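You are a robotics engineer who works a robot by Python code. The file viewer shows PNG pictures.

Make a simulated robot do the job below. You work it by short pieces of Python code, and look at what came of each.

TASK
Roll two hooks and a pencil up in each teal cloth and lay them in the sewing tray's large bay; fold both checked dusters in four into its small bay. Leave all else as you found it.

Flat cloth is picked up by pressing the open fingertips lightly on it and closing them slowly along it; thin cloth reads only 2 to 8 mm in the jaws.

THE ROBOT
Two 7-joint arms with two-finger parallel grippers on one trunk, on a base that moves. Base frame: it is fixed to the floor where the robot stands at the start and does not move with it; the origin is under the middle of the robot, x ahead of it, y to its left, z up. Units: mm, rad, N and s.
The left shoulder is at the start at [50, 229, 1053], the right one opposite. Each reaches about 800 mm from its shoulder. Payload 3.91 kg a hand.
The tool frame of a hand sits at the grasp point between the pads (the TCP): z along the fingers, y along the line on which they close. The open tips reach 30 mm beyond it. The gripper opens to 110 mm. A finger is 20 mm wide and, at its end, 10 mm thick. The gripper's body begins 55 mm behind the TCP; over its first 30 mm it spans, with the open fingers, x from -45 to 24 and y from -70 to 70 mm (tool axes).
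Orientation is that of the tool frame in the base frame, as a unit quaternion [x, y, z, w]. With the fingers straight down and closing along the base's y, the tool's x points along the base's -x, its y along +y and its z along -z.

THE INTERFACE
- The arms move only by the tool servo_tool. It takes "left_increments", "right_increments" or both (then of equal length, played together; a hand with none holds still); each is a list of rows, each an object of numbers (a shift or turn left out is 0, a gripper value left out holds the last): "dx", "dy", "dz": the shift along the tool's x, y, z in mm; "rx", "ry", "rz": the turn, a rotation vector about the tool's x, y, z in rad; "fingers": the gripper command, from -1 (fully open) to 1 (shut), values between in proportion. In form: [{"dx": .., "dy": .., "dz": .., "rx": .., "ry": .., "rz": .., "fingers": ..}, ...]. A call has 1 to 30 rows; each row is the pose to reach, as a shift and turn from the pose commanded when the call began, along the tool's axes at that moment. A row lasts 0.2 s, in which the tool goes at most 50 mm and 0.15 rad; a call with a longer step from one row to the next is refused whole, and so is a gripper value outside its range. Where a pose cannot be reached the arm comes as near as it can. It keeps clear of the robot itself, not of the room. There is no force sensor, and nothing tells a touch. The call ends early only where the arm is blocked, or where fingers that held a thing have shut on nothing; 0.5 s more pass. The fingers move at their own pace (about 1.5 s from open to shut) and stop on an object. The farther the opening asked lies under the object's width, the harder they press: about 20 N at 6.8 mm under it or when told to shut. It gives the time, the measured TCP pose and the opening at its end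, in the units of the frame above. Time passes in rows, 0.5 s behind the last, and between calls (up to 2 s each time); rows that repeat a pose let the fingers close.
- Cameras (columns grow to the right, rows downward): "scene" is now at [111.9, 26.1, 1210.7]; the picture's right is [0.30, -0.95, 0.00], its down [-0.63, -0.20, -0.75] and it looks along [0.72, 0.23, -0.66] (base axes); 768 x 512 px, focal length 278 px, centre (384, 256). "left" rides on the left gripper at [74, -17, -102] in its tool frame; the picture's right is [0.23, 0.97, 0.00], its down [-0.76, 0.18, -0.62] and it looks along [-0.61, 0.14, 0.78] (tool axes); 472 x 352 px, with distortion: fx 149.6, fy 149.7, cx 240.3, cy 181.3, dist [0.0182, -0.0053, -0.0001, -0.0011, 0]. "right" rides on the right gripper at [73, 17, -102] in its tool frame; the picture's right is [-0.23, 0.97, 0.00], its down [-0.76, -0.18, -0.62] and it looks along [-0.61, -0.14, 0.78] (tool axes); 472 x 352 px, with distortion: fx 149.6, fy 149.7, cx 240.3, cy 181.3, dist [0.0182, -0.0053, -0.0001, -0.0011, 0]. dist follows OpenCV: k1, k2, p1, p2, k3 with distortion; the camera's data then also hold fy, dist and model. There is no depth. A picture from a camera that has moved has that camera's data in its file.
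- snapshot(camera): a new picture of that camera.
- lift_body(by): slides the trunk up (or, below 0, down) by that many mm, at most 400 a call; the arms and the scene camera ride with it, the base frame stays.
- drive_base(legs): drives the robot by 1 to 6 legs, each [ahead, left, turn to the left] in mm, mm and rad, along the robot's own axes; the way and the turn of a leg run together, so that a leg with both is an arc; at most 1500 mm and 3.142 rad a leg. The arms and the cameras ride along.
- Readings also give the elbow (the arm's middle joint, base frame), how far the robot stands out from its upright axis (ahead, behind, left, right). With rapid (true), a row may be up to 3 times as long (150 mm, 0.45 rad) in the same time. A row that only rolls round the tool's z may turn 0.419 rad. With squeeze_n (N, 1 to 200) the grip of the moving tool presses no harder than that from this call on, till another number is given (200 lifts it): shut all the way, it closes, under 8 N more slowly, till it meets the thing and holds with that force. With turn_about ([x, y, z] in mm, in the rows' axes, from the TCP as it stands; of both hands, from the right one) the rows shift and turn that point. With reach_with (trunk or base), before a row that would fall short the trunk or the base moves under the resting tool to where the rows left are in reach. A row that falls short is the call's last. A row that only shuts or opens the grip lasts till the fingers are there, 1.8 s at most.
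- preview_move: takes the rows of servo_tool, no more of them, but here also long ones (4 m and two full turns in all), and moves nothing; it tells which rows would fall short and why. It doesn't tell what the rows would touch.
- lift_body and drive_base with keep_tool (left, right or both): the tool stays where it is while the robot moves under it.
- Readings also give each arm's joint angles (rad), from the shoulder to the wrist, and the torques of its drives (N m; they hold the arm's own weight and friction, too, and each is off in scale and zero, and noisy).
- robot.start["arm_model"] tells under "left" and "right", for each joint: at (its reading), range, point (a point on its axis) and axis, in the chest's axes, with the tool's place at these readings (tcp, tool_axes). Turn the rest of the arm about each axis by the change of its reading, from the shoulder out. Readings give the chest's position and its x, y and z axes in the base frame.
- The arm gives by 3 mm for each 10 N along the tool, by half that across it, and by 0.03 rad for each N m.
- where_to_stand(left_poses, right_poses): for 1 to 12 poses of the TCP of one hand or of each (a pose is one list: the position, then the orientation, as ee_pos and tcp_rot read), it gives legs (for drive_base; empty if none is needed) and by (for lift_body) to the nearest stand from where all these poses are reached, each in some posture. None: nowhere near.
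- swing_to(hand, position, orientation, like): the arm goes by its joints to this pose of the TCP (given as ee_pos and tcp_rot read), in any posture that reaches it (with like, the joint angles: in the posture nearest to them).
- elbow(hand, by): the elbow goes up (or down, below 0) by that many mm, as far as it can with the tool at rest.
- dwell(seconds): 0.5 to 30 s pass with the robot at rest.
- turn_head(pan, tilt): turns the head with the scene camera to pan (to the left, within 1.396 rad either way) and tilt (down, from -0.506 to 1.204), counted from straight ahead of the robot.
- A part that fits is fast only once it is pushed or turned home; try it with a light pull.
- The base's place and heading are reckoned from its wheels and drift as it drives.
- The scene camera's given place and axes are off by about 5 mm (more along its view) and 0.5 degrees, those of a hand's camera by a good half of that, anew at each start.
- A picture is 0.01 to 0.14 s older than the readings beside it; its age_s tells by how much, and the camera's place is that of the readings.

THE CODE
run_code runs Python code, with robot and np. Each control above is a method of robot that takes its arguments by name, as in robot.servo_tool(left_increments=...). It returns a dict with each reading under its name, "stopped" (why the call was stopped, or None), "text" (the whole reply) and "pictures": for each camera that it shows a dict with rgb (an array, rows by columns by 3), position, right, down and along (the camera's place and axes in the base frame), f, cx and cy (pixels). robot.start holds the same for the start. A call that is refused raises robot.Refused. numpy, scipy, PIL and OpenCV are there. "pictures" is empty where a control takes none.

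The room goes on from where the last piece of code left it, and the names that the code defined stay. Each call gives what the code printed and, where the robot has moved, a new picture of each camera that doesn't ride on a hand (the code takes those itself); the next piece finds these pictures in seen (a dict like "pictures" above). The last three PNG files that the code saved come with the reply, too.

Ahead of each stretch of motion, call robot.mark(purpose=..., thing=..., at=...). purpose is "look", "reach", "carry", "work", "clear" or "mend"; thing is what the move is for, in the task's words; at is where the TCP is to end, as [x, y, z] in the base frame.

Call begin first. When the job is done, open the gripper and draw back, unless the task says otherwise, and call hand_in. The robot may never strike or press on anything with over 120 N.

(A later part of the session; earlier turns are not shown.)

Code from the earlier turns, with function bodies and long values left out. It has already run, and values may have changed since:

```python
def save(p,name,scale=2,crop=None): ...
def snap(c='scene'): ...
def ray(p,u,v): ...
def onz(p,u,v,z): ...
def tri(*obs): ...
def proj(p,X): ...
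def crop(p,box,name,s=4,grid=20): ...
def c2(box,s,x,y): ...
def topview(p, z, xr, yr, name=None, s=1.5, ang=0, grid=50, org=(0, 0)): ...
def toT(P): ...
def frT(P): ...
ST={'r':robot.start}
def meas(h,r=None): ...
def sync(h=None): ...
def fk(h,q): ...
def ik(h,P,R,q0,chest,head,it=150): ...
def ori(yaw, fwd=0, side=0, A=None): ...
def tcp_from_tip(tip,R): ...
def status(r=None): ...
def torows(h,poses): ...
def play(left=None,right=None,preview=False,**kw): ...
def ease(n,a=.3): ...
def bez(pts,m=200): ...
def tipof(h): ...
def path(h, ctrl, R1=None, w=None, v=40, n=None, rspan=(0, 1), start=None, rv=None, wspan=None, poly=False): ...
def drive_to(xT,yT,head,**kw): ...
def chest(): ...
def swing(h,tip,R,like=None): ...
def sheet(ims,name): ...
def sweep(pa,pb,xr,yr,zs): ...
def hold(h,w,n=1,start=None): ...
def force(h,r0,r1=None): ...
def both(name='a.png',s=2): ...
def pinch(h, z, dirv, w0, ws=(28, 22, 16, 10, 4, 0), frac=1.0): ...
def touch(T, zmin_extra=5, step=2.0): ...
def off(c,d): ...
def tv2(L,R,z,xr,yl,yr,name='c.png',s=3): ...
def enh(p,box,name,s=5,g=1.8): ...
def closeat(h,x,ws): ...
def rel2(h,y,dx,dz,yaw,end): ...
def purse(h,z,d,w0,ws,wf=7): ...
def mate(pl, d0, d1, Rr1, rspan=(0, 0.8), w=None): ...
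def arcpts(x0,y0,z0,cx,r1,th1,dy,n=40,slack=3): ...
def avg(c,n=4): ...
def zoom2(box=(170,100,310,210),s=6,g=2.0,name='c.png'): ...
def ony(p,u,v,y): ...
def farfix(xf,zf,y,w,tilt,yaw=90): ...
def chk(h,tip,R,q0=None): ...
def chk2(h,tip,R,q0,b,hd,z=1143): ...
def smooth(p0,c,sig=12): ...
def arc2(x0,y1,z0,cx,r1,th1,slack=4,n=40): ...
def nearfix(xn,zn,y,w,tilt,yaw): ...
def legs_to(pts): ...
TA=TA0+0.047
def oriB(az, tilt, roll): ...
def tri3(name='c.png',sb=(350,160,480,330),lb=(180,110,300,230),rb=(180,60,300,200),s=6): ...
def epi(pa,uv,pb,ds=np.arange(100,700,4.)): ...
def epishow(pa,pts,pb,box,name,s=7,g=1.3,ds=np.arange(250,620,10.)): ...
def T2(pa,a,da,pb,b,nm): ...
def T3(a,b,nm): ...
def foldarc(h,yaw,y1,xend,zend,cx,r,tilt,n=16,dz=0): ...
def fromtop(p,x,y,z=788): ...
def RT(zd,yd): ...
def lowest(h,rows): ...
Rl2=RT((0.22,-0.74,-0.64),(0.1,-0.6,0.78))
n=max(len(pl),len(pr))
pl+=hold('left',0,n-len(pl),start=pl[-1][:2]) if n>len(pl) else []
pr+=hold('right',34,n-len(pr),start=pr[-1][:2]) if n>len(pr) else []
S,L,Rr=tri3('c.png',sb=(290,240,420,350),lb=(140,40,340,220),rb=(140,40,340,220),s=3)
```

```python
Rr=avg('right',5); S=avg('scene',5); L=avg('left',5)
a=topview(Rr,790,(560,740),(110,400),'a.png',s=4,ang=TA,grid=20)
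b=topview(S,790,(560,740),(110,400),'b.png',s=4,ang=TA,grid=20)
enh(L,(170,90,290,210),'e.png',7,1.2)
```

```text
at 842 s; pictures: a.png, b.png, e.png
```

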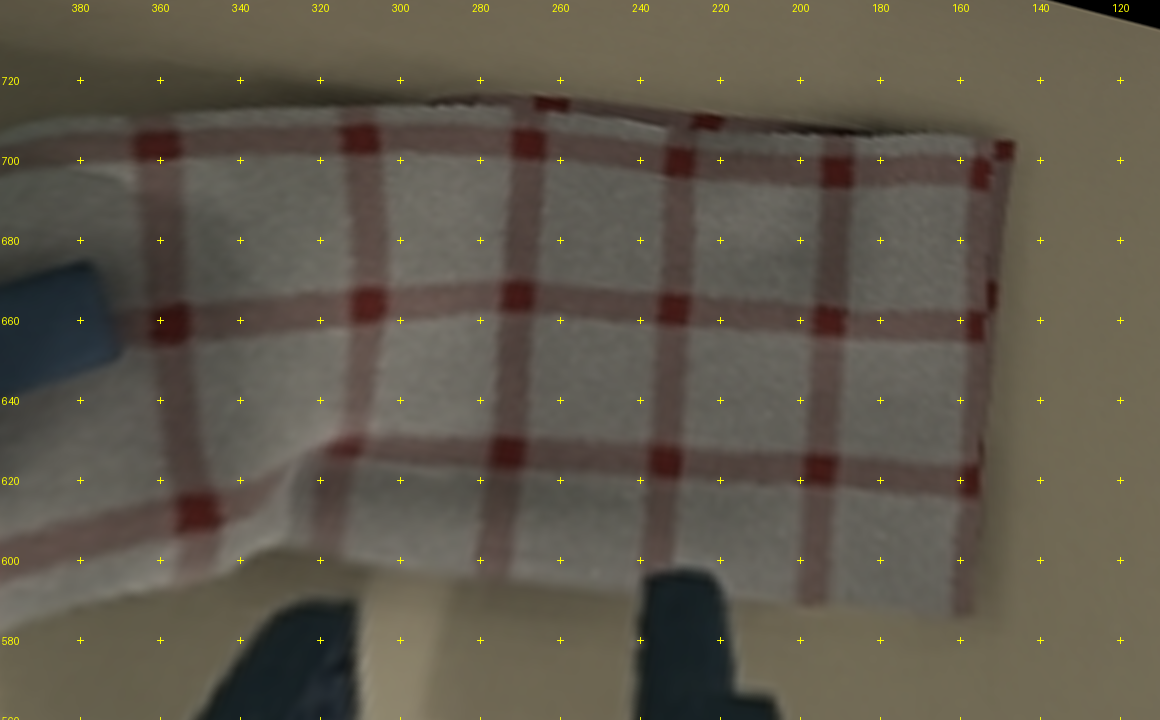

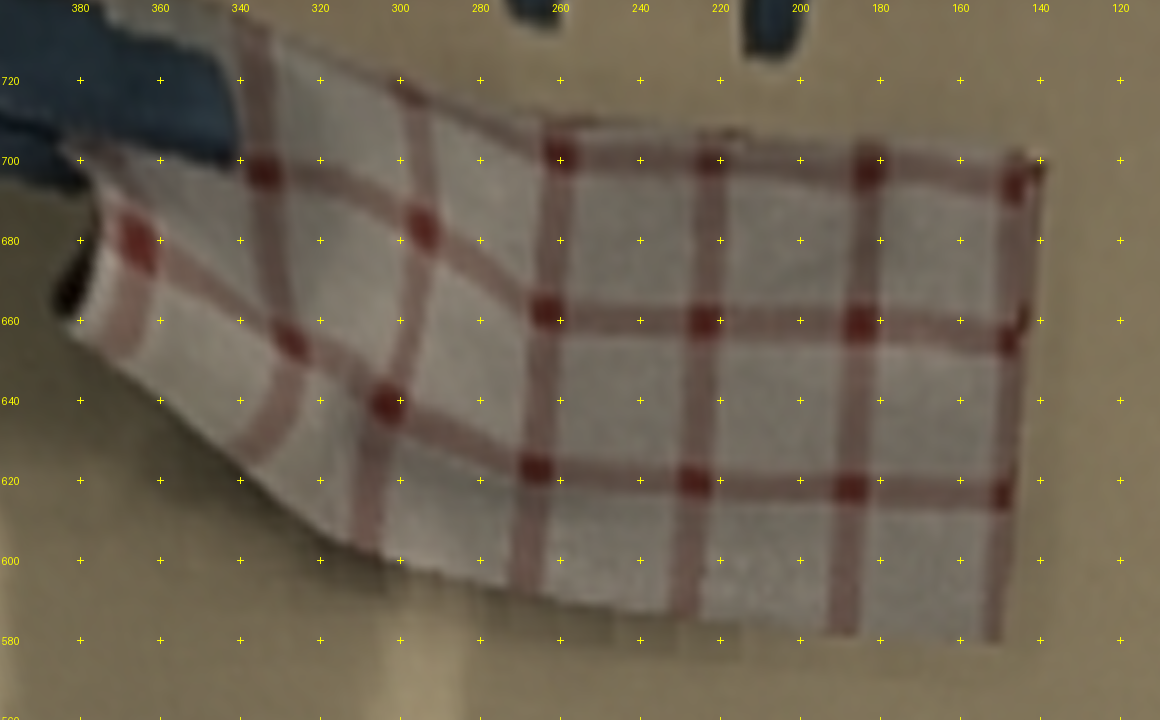

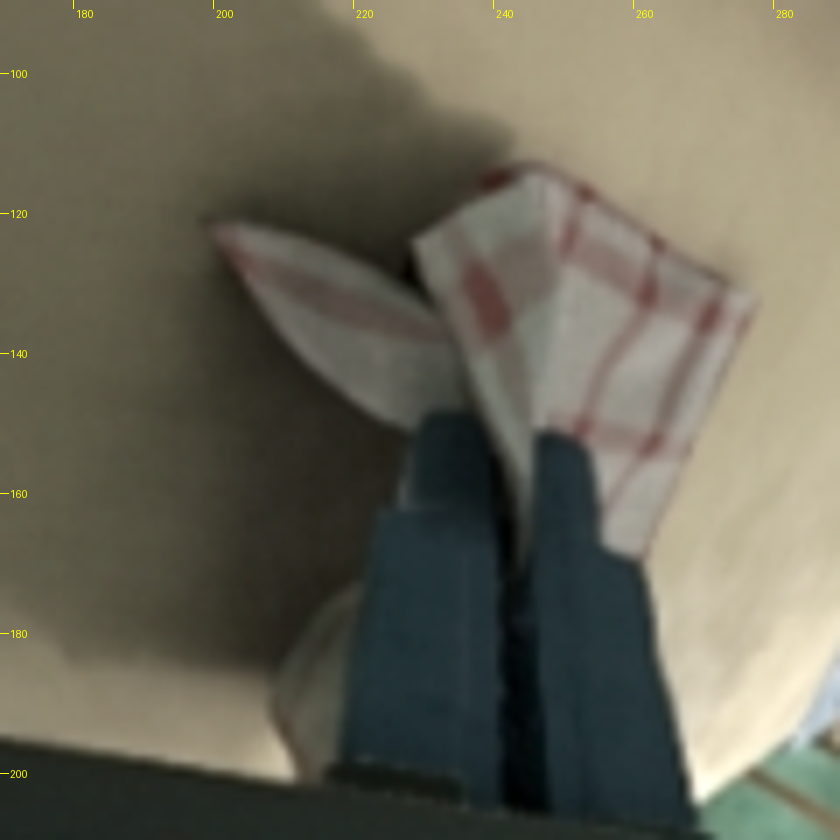

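```python
robot.mark(purpose='clear',thing='red checked duster',at=frT([655,420,900]).round().tolist())
pl=path('left',[(667,344,812)],None,0,n=3); pl+=hold('left',22,1,start=pl[-1][:2])
print(lowest('left',pl))
r=play(left=pl)
robot.mark(purpose='reach',thing='red checked duster',at=frT([654,268,830]).round().tolist())
pl=path('left',[(660,372,826),(650,405,860),(630,470,930)],ori(90,0,-25),34,rspan=(0.35,1))
pr=path('right',[(650,262,860),(654,268,806)],ori(-4,0,0),40,n=len(pl))
print(len(pl),lowest('left',pl))
r=play(left=pl,right=pr); status()
Rr=avg('right',4); S=avg('scene',4)
a=topview(Rr,791,(560,740),(130,420),'a.png',s=4,ang=TA,grid=20)
enh(S,(280,250,420,350),'e.png',8,1.3)
```

```text
[[596, 433, 821], [597, 437, 814], [597, 440, 810], [597, 440, 810]]
20 [[597, 443, 811], [596, 446, 813], [594, 452, 817], [592, 458, 821], [590, 466, 827], [588, 475, 835], [585, 483, 842], [579, 488, 853], [632, 514, 866], [619, 519, 878], [607, 523, 891], [596, 526, 905], [586, 528, 920], [578, 529, 935], [571, 529, 951], [566, 529, 966], [605, 599, 975], [599, 601, 983], [595, 602, 989], [593, 603, 992]]
left tipT [630.6 470.1 930.1] w 33.8 err [ 0.5 -0.   0.1] 0.007 q [ 1.47  1.24 -1.5   1.82  1.9  -1.32 -1.05] tq [13.23, 0.87, 6.48, 0.4, 0.23, 0.32, 0.0]
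right tipT [654.7 268.3 806.7] w 39.8 err [0.7 0.4 0.7] 0.003 q [ 1.6  -0.09 -2.03  1.23  1.76 -1.15 -1.79] tq [15.48, -0.61, 5.6, -1.2, -0.13, 0.31, 0.07]
t 847.4 stopped None base [153.0, 230.1, 0.225] chest [152.4, 231.2, 1145.3] out [560.0, 300.0, 580.0, 300.0]
at 847 s; pictures: scene, a.png, e.png
```

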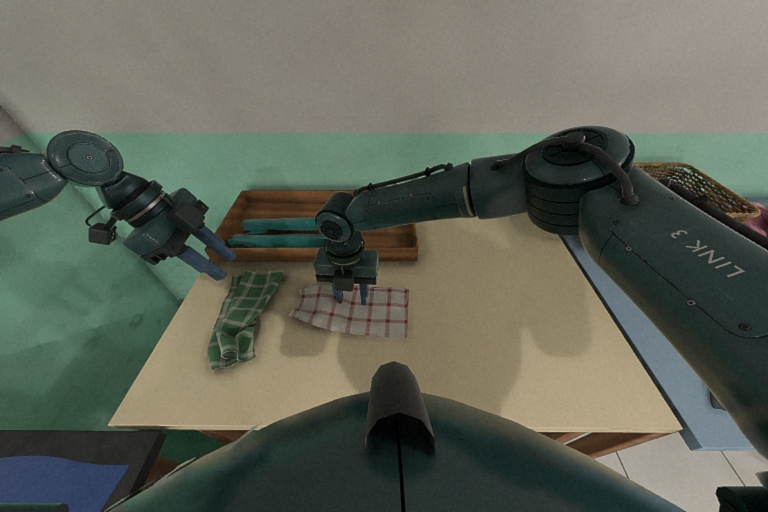

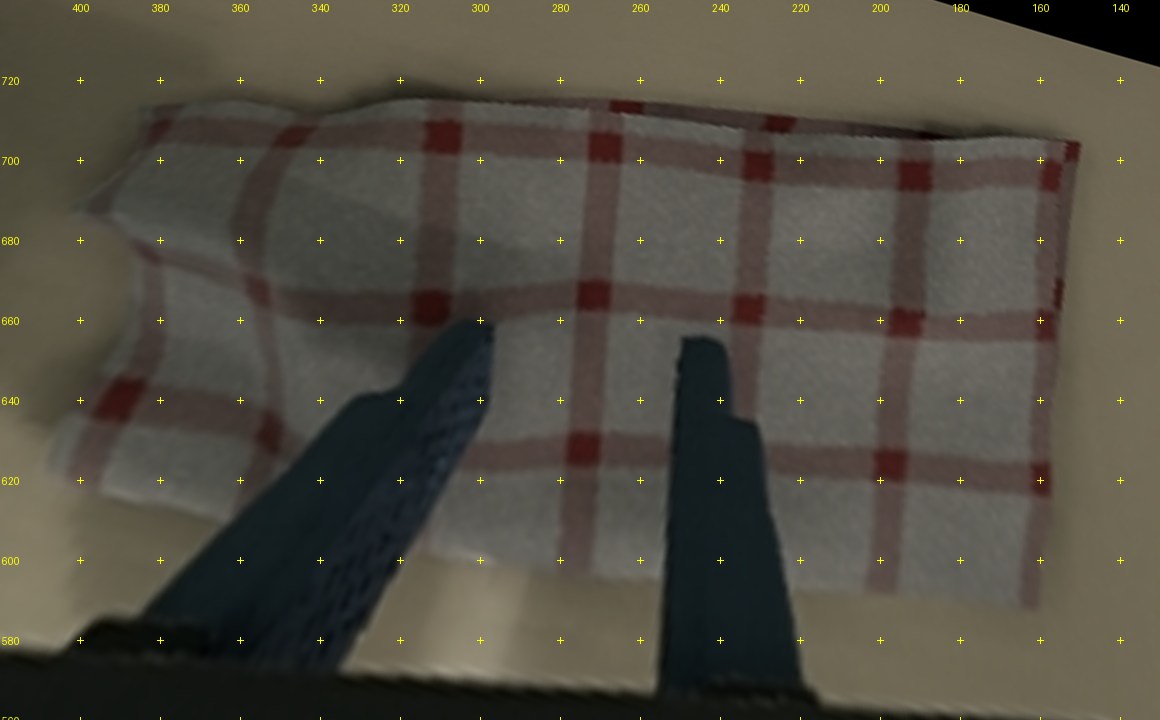

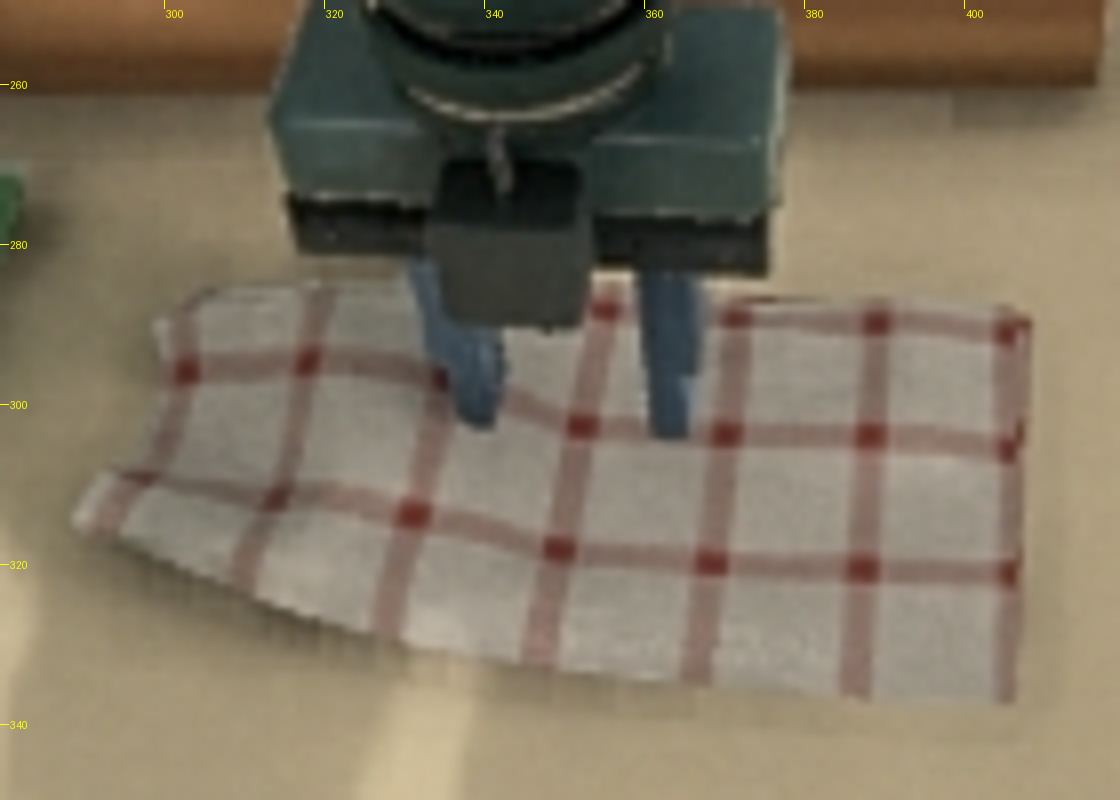

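```python
robot.mark(purpose='work',thing='red checked duster',at=frT([655,272,814]).round().tolist())
r0=ST['r']
pr=path('right',[(655,272,795),(655,272,783.5)],None,40,n=4)
r=play(right=pr); status(); 
try: print(force('right',r0))
except Exception as e: print(e)
rows=[]
for w in (34,28,22,16,10,4,0): rows+=hold('right',w,1)
r=play(right=rows); status()
S,L,Rr=tri3('c.png',sb=(280,250,420,350),lb=(140,40,340,220),rb=(140,40,340,220),s=3)
```

```text
left tipT [630.6 470.1 930.1] w 33.8 err [ 0.5 -0.   0.1] 0.007 q [ 1.47  1.24 -1.5   1.82  1.9  -1.32 -1.05] tq [12.73, 0.52, 6.25, 0.59, 0.26, 0.35, 0.08]
right tipT [655.5 272.  784.3] w 39.8 err [ 0.5 -0.   0.8] 0.003 q [ 1.55 -0.11 -2.04  1.18  1.74 -1.13 -1.81] tq [14.93, -0.25, 4.79, -0.64, -0.12, 0.22, 0.08]
t 848.6 stopped None base [153.0, 230.2, 0.225] chest [152.4, 231.1, 1145.3] out [560.0, 300.0, 580.0, 300.0]
[-0.2 -0.5 -2.1]
left tipT [630.7 470.  930. ] w 33.8 err [ 0.6 -0.1  0. ] 0.007 q [ 1.47  1.24 -1.5   1.82  1.9  -1.32 -1.05] tq [13.02, 0.55, 6.78, 0.34, 0.27, 0.26, 0.05]
right tipT [655.6 272.  784.4] w 2.2 err [ 0.5 -0.   0.9] 0.004 q [ 1.55 -0.11 -2.04  1.18  1.73 -1.13 -1.8 ] tq [14.87, -0.57, 5.09, -1.04, -0.09, 0.35, -0.04]
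t 851.6 stopped None base [153.0, 230.1, 0.225] chest [152.5, 231.1, 1145.3] out [560.0, 300.0, 580.0, 300.0]
at 852 s; pictures: scene, c.png
```

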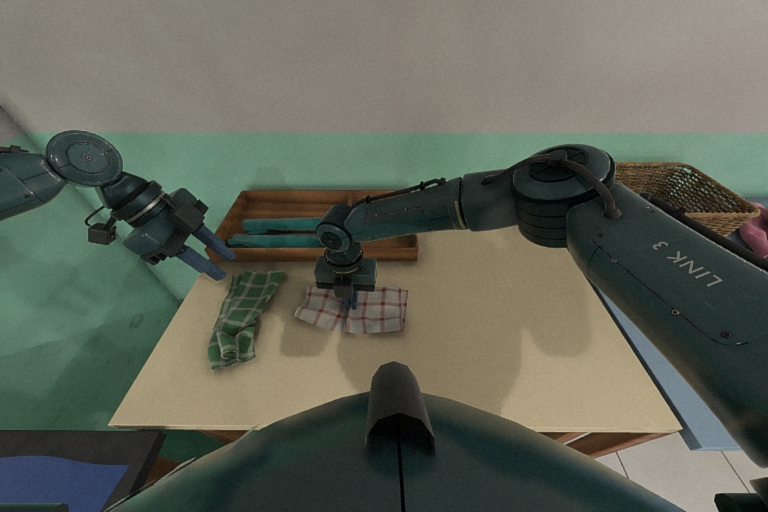

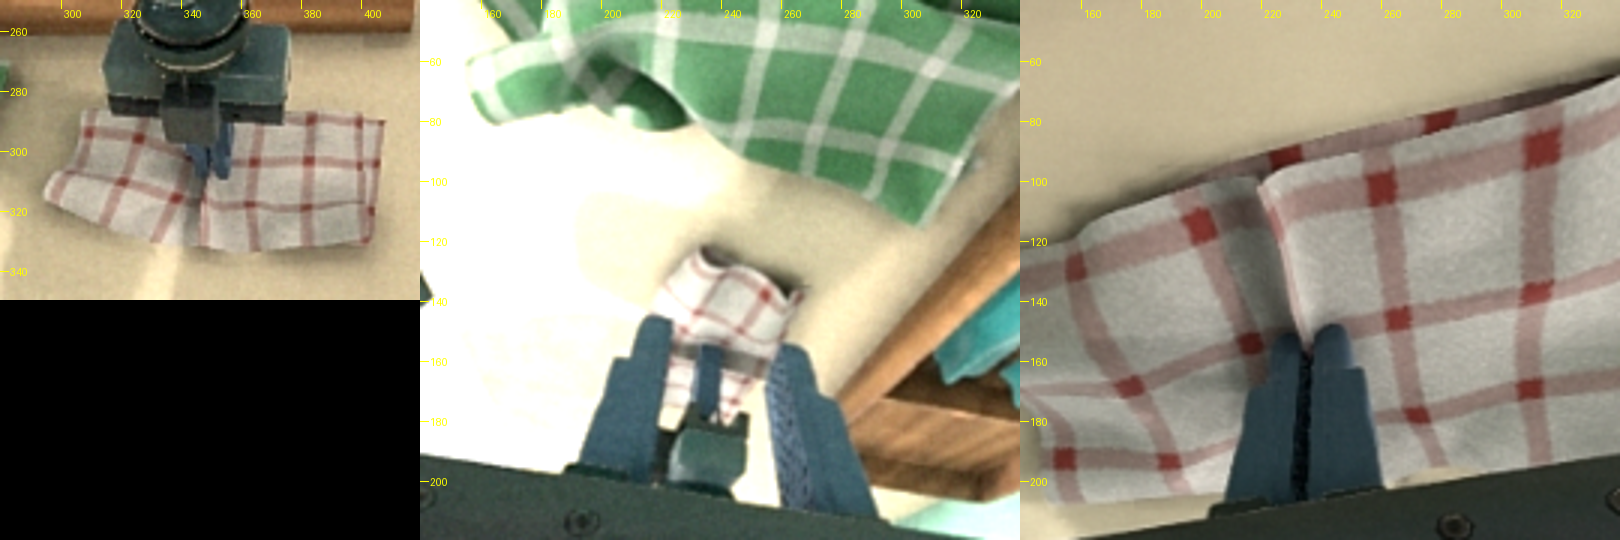

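```python
robot.mark(purpose='mend',thing='red checked duster',at=frT([655,272,811]).round().tolist())
rows=[]
for w in (14,20,26,33,40): rows+=hold('right',w,1)
rows+=path('right',[(655,272,780.3)],None,40,n=2)
r=play(right=rows); status(); print(force('right',r0))
Rr=avg('right',4)
a=topview(Rr,790,(560,740),(130,420),'a.png',s=4,ang=TA,grid=20)
```

```text
left tipT [630.1 469.7 930.4] w 33.8 err [-0.1 -0.3  0.4] 0.007 q [ 1.47  1.24 -1.5   1.82  1.9  -1.32 -1.05] tq [13.53, 0.84, 5.92, 0.41, 0.27, 0.31, 0.15]
right tipT [655.8 272.1 783.9] w 39.2 err [ 0.6 -0.   3.6] 0.006 q [ 1.54 -0.11 -2.04  1.18  1.73 -1.13 -1.8 ] tq [12.47, -0.99, 3.43, -1.71, -0.24, 0.54, 0.09]
t 854.4 stopped None base [153.0, 230.1, 0.225] chest [152.0, 230.9, 1145.4] out [560.0, 300.0, 580.0, 300.0]
[ 1.1  0.8 -8.8]
at 854 s; pictures: scene, a.png
```

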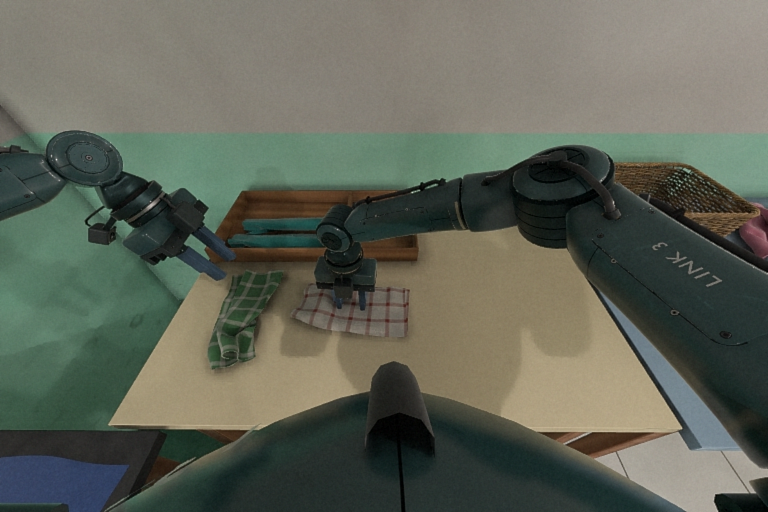

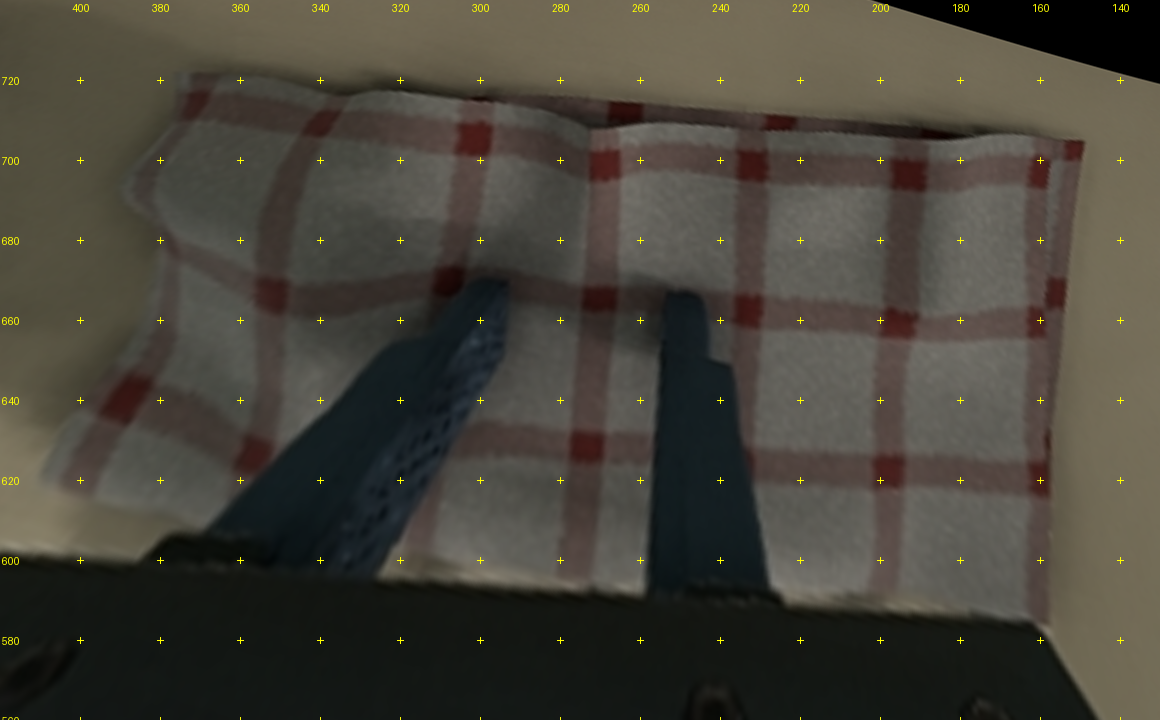

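```python
robot.mark(purpose='work',thing='red checked duster',at=frT([655,272,811]).round().tolist())
rows=[]
for w in (35,30,25,20): rows+=hold('right',w,1)
r=play(right=rows); status(); print(force('right',r0))
Rr=avg('right',4)
a=topview(Rr,790,(560,740),(130,420),'a.png',s=4,ang=TA,grid=20)
```

```text
left tipT [630.1 469.9 930.5] w 33.8 err [-0.1 -0.1  0.5] 0.007 q [ 1.47  1.24 -1.5   1.82  1.9  -1.32 -1.05] tq [13.09, 0.2, 6.05, 0.41, 0.25, 0.32, 0.12]
right tipT [656.4 272.3 784.1] w 19.2 err [1.2 0.2 3.8] 0.008 q [ 1.54 -0.11 -2.04  1.18  1.72 -1.13 -1.8 ] tq [12.24, -0.09, 3.87, -1.07, -0.18, 0.25, 0.06]
t 856.0 stopped None base [153.0, 230.2, 0.225] chest [152.1, 231.0, 1145.3] out [560.0, 300.0, 580.0, 300.0]
[ 0.2 -0.3 -6.9]
at 856 s; pictures: scene, a.png
```

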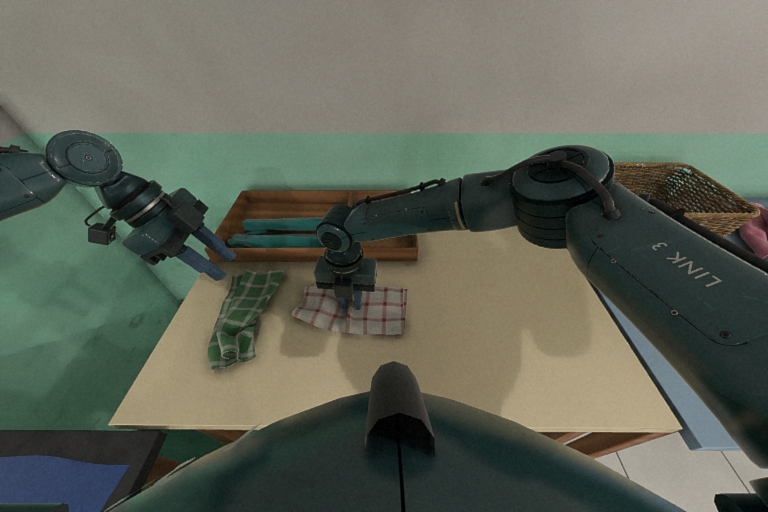

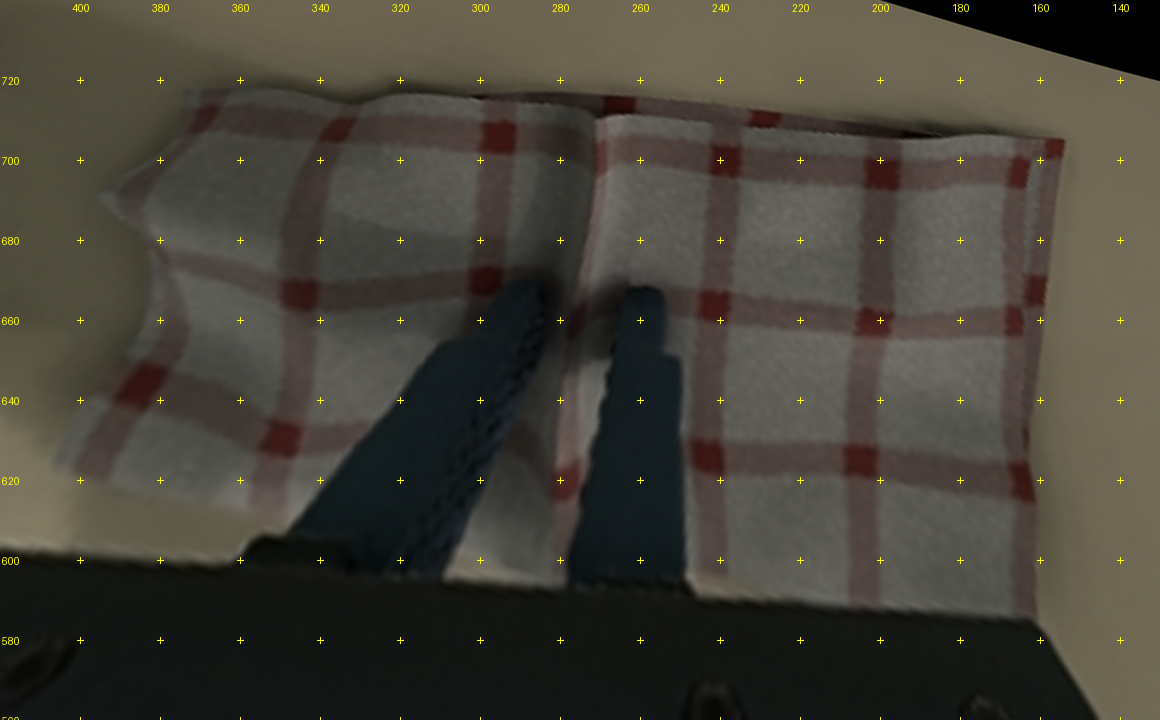

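```python
rows=[]
for w in (15,10,5,0): rows+=hold('right',w,1)
r=play(right=rows); status(); print(force('right',r0))
Rr=avg('right',4); S=avg('scene',4)
a=topview(Rr,790,(560,740),(130,420),'a.png',s=4,ang=TA,grid=20)
enh(S,(280,250,420,350),'e.png',8,1.3)
```

```text
left tipT [630.2 469.8 930.5] w 33.8 err [ 0.  -0.3  0.5] 0.007 q [ 1.47  1.24 -1.5   1.82  1.9  -1.32 -1.05] tq [12.96, 0.63, 6.45, 0.32, 0.27, 0.29, 0.16]
right tipT [656.3 272.5 784. ] w 2.2 err [1.1 0.5 3.7] 0.009 q [ 1.54 -0.11 -2.04  1.18  1.72 -1.13 -1.8 ] tq [12.52, -0.35, 3.39, -0.52, 0.02, 0.17, 0.12]
t 857.9 stopped None base [153.0, 230.2, 0.225] chest [152.2, 231.0, 1145.3] out [560.0, 300.0, 580.0, 300.0]
[-0.7 -0.5 -7.4]
at 858 s; pictures: scene, a.png, e.png
```

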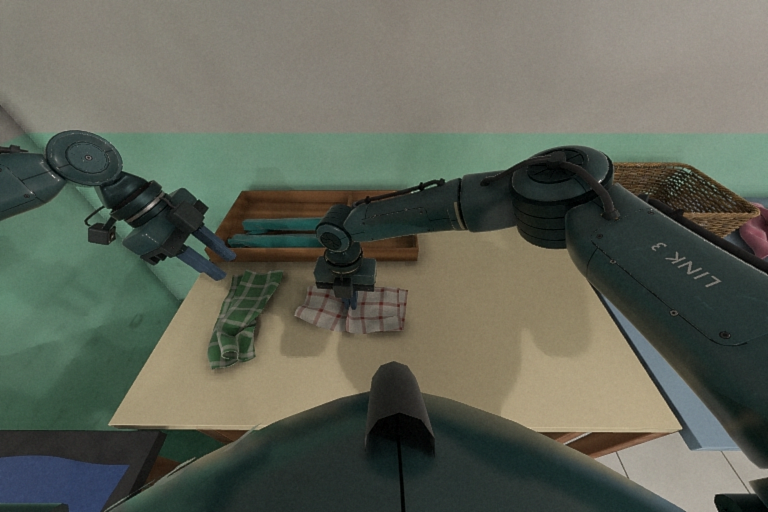

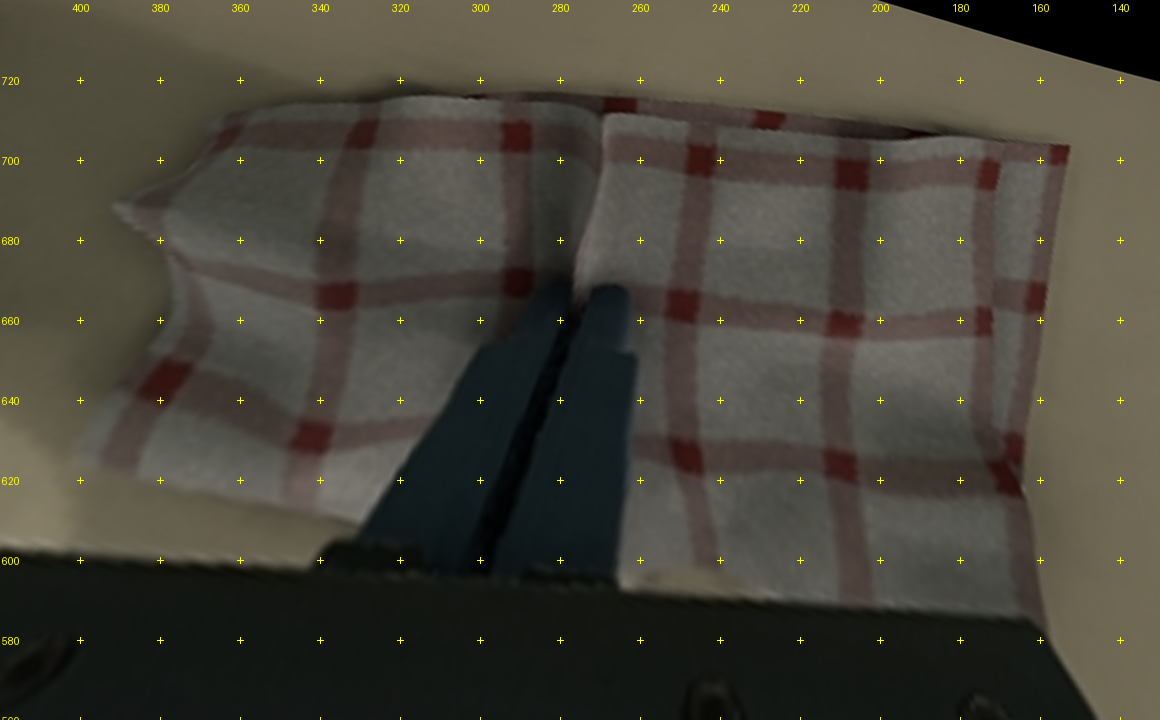

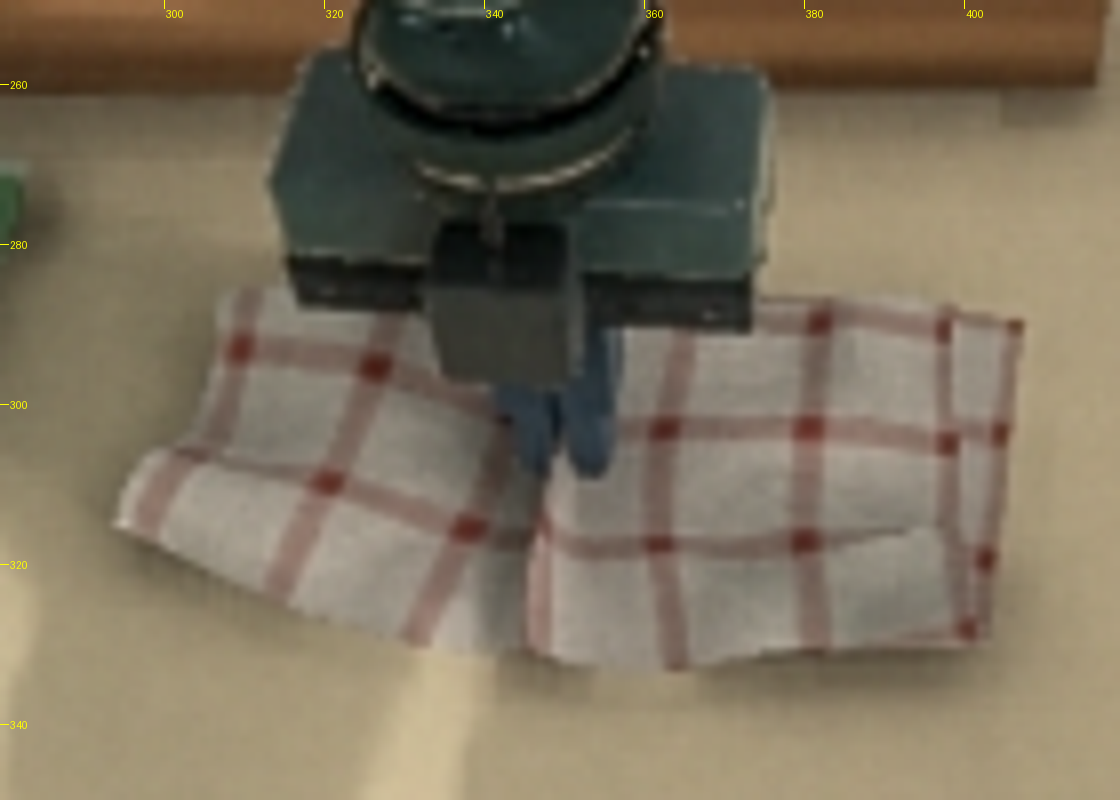

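```python
robot.mark(purpose='mend',thing='red checked duster',at=frT([615,275,811]).round().tolist())
rows=path('right',[(655,272,783.2)],None,0,n=1); st=rows[-1][:2]
for w in (14,21,28,35,42): rows+=hold('right',w,1,start=st)
rows+=path('right',[(652,272,800),(625,274,804),(615,275,797)],None,42,n=5,start=st)
r=play(right=rows); status()
Rr=avg('right',4); S=avg('scene',4)
a=topview(Rr,790,(560,740),(130,420),'a.png',s=4,ang=TA,grid=20)
enh(S,(280,250,420,350),'e.png',8,1.3)
```

```text
Traceback (most recent call last):
  File "code328", line 4, in <module>
    rows+=path('right',[(652,272,800),(625,274,804),(615,275,797)],None,42,n=5,start=st)
          ~~~~^^^^^^^^^^^^^^^^^^^^^^^^^^^^^^^^^^^^^^^^^^^^^^^^^^^^^^^^^^^^^^^^^^^^^^^^^^
  File "code9", line 75, in path
    else: R0=start[1];t0=toT(start[0]+30*R0.as_matrix()[:,2]);w0=start[2]
                                                                 ~~~~~^^^
IndexError: tuple index out of range
at 858 s; pictures: none, as the robot has not moved
```

```python
rows=path('right',[(655,272,783.2)],None,0,n=1); st=rows[-1]
for w in (14,21,28,35,42): rows+=hold('right',w,1,start=st)
rows+=path('right',[(652,272,800),(625,274,804),(615,275,797)],None,42,n=5,start=rows[-1])
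r=play(right=rows); status()
Rr=avg('right',4); S=avg('scene',4)
a=topview(Rr,790,(560,740),(130,420),'a.png',s=4,ang=TA,grid=20)
enh(S,(280,250,420,350),'e.png',8,1.3)
```

```text
left tipT [630.4 469.9 930.4] w 33.8 err [ 0.2 -0.2  0.4] 0.007 q [ 1.48  1.24 -1.5   1.82  1.9  -1.32 -1.05] tq [13.04, 0.57, 6.17, 0.66, 0.3, 0.31, 0.05]
right tipT [616.  274.8 797.1] w 42.0 err [ 0.9 -0.4  0.1] 0.005 q [ 1.61 -0.09 -2.04  1.38  1.71 -1.11 -1.65] tq [14.02, -0.06, 5.74, -0.94, -0.09, 0.32, 0.02]
t 860.6 stopped None base [153.0, 230.1, 0.225] chest [152.5, 231.1, 1144.9] out [520.0, 300.0, 580.0, 300.0]
at 861 s; pictures: scene, a.png, e.png
```

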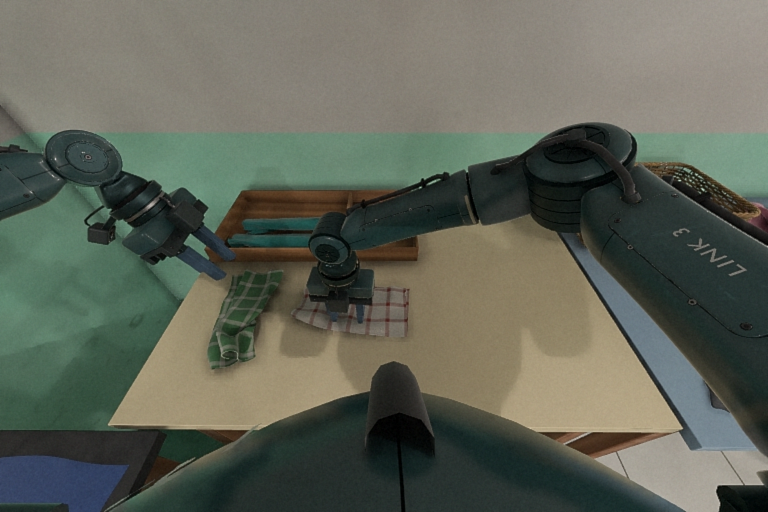

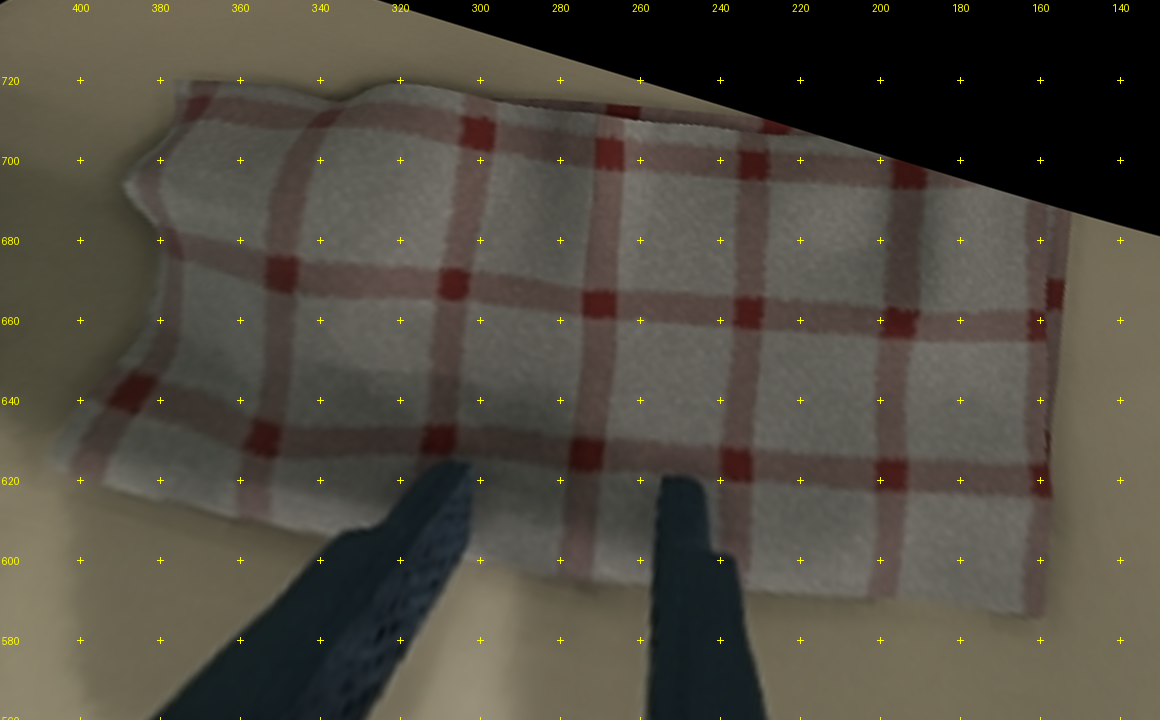

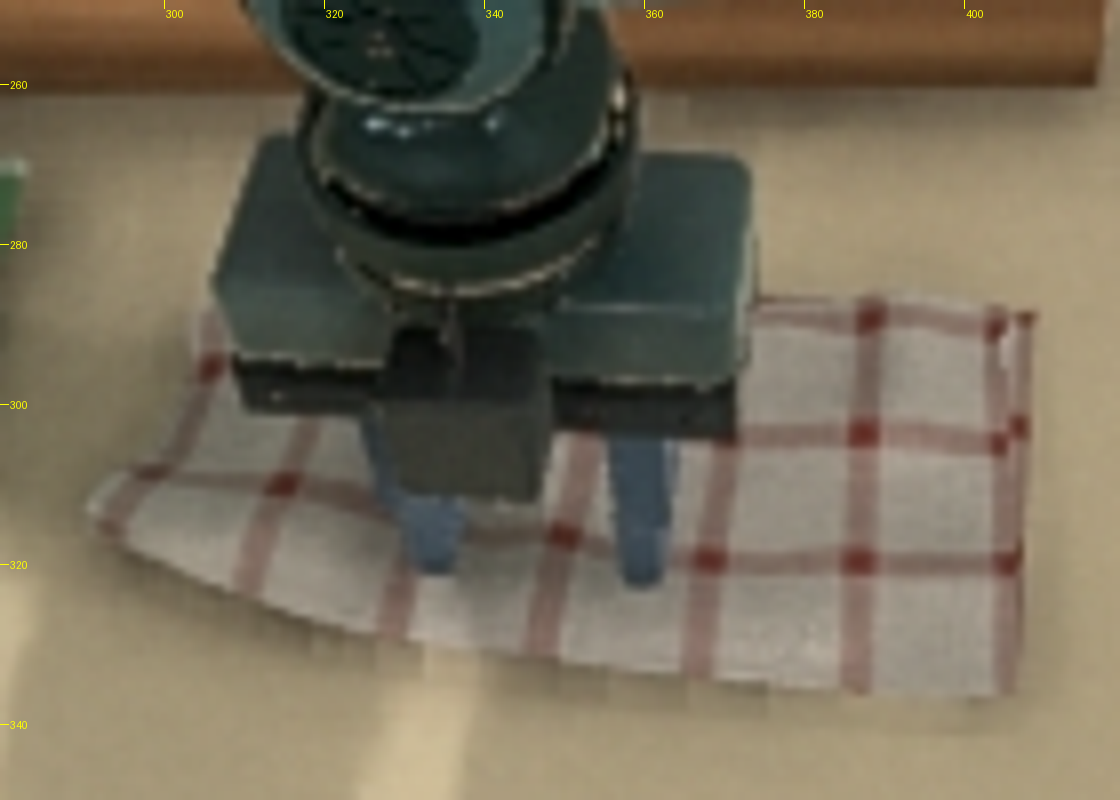

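```python
robot.mark(purpose='work',thing='red checked duster',at=frT([612,275,811]).round().tolist())
r0=ST['r']
rows=path('right',[(612,275,781)],ori(-5,0,0),42,n=3); st=rows[-1]
for w in (36,30,24,18,12,6,0): rows+=hold('right',w,1,start=st)
r=play(right=rows); status(); print(force('right',r0))
Rr=avg('right',4); S=avg('scene',4)
a=topview(Rr,790,(560,740),(130,420),'a.png',s=4,ang=TA,grid=20)
enh(S,(280,250,420,350),'e.png',8,1.3)
```

```text
left tipT [630.2 469.8 930.5] w 33.8 err [ 0.  -0.3  0.5] 0.007 q [ 1.48  1.24 -1.5   1.82  1.9  -1.32 -1.05] tq [12.88, 0.71, 6.3, 0.63, 0.29, 0.28, 0.13]
right tipT [613.2 275.9 783.7] w 2.2 err [1.  0.7 2.7] 0.007 q [ 1.6  -0.1  -2.08  1.37  1.7  -1.08 -1.61] tq [11.88, -0.72, 3.54, -0.85, -0.08, 0.24, 0.08]
t 864.5 stopped None base [153.0, 230.1, 0.225] chest [152.1, 231.0, 1144.9] out [510.0, 300.0, 580.0, 300.0]
[ 0.  -0.3 -7.1]
at 865 s; pictures: scene, a.png, e.png
```

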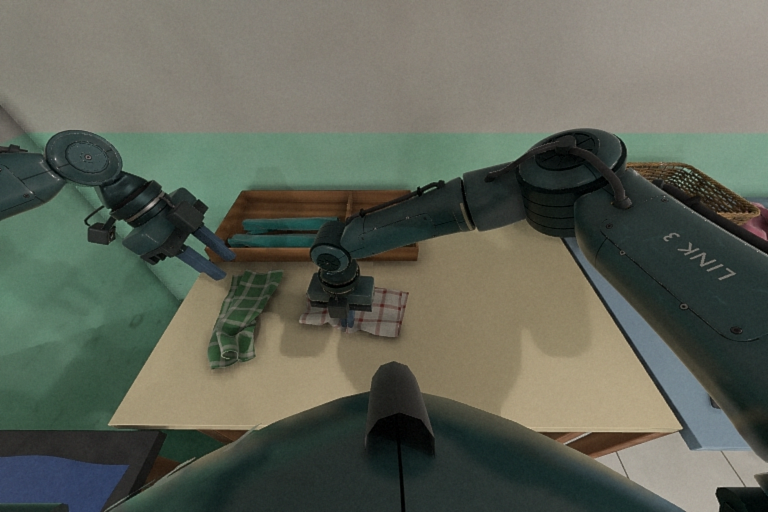

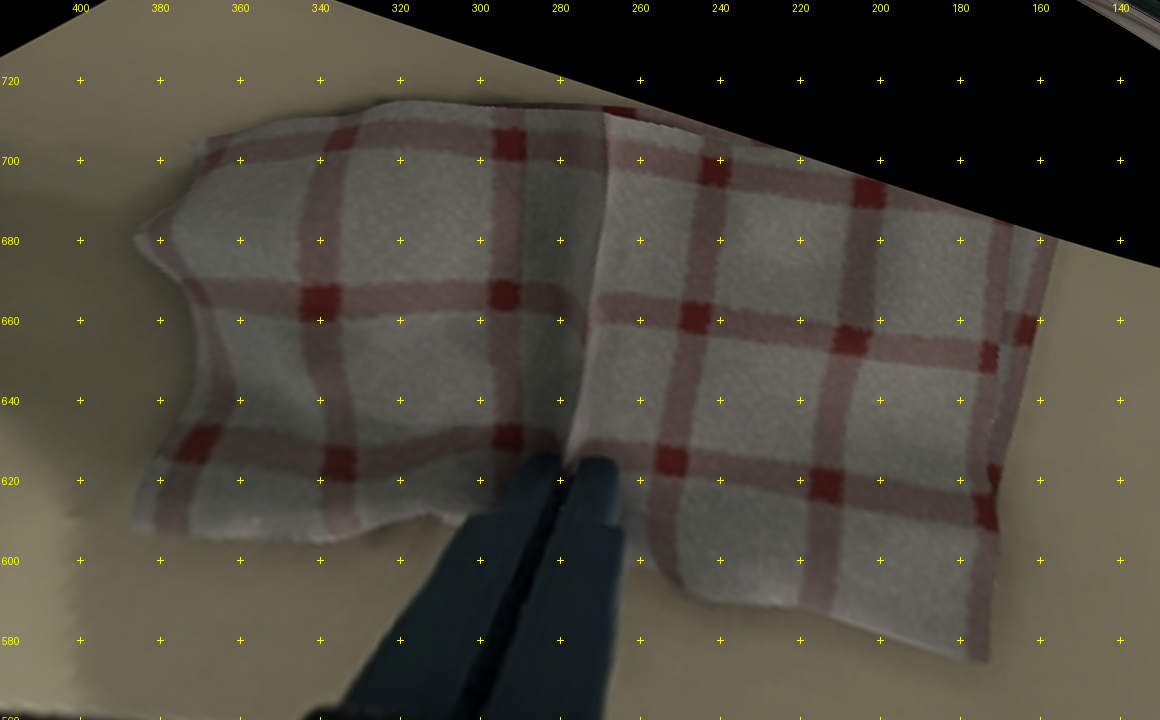

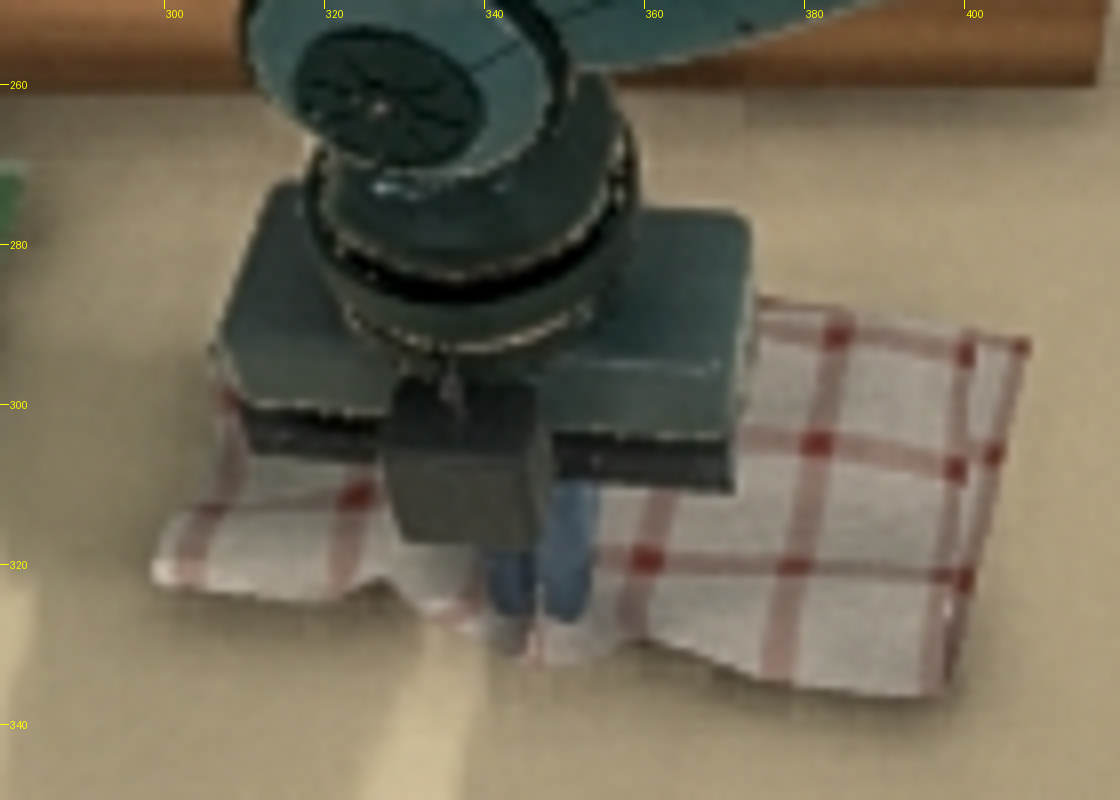

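```python
robot.mark(purpose='mend',thing='red checked duster',at=frT([640,290,880]).round().tolist())
rows=path('right',[(612,275,783)],None,0,n=1); st=rows[-1]
for w in (14,21,28,35,42): rows+=hold('right',w,1,start=st)
k=len(rows)
rows+=path('right',[(614,274,805),(640,270,850),(665,275,880)],ori(-45,0,12),20,n=10,start=rows[-1],rspan=(0.15,1),wspan=(0.3,1))
Rl3=RT((0,-0.72,-0.69),(0,-0.69,0.72))
pl=path('left',[(655,462,905),(665,452,868)],Rl3,40,n=len(rows))
print(lowest('left',pl)[-3:])
r=play(left=pl,right=rows); status()
S,L,Rr=tri3('c.png',sb=(270,250,420,350),lb=(140,60,340,220),rb=(120,40,340,220),s=3)
enh(L,(170,80,310,200),'e.png',7,1.2)
a=topview(Rr,790,(560,740),(130,420),'a.png',s=4,ang=TA,grid=20)
```

```text
[[680, 564, 881], [686, 563, 878], [620, 562, 876]]
left tipT [665.2 451.6 868.3] w 39.8 err [ 0.4 -0.4  0.2] 0.005 q [ 1.03  1.12 -1.22  1.49  2.17 -1.22 -3.01] tq [15.14, 5.38, 6.15, 1.82, 0.5, 0.16, 0.09]
right tipT [664.5 275.5 880.6] w 19.5 err [-0.5  0.6  0.7] 0.005 q [ 1.73  0.06 -1.94  1.38  1.87 -1.06 -1.13] tq [15.76, 0.79, 6.01, -1.35, -0.04, 0.54, 0.09]
t 868.8 stopped None base [153.0, 230.1, 0.225] chest [152.4, 230.9, 1143.7] out [570.0, 300.0, 560.0, 300.0]
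at 869 s; pictures: scene, c.png, e.png, a.png
```

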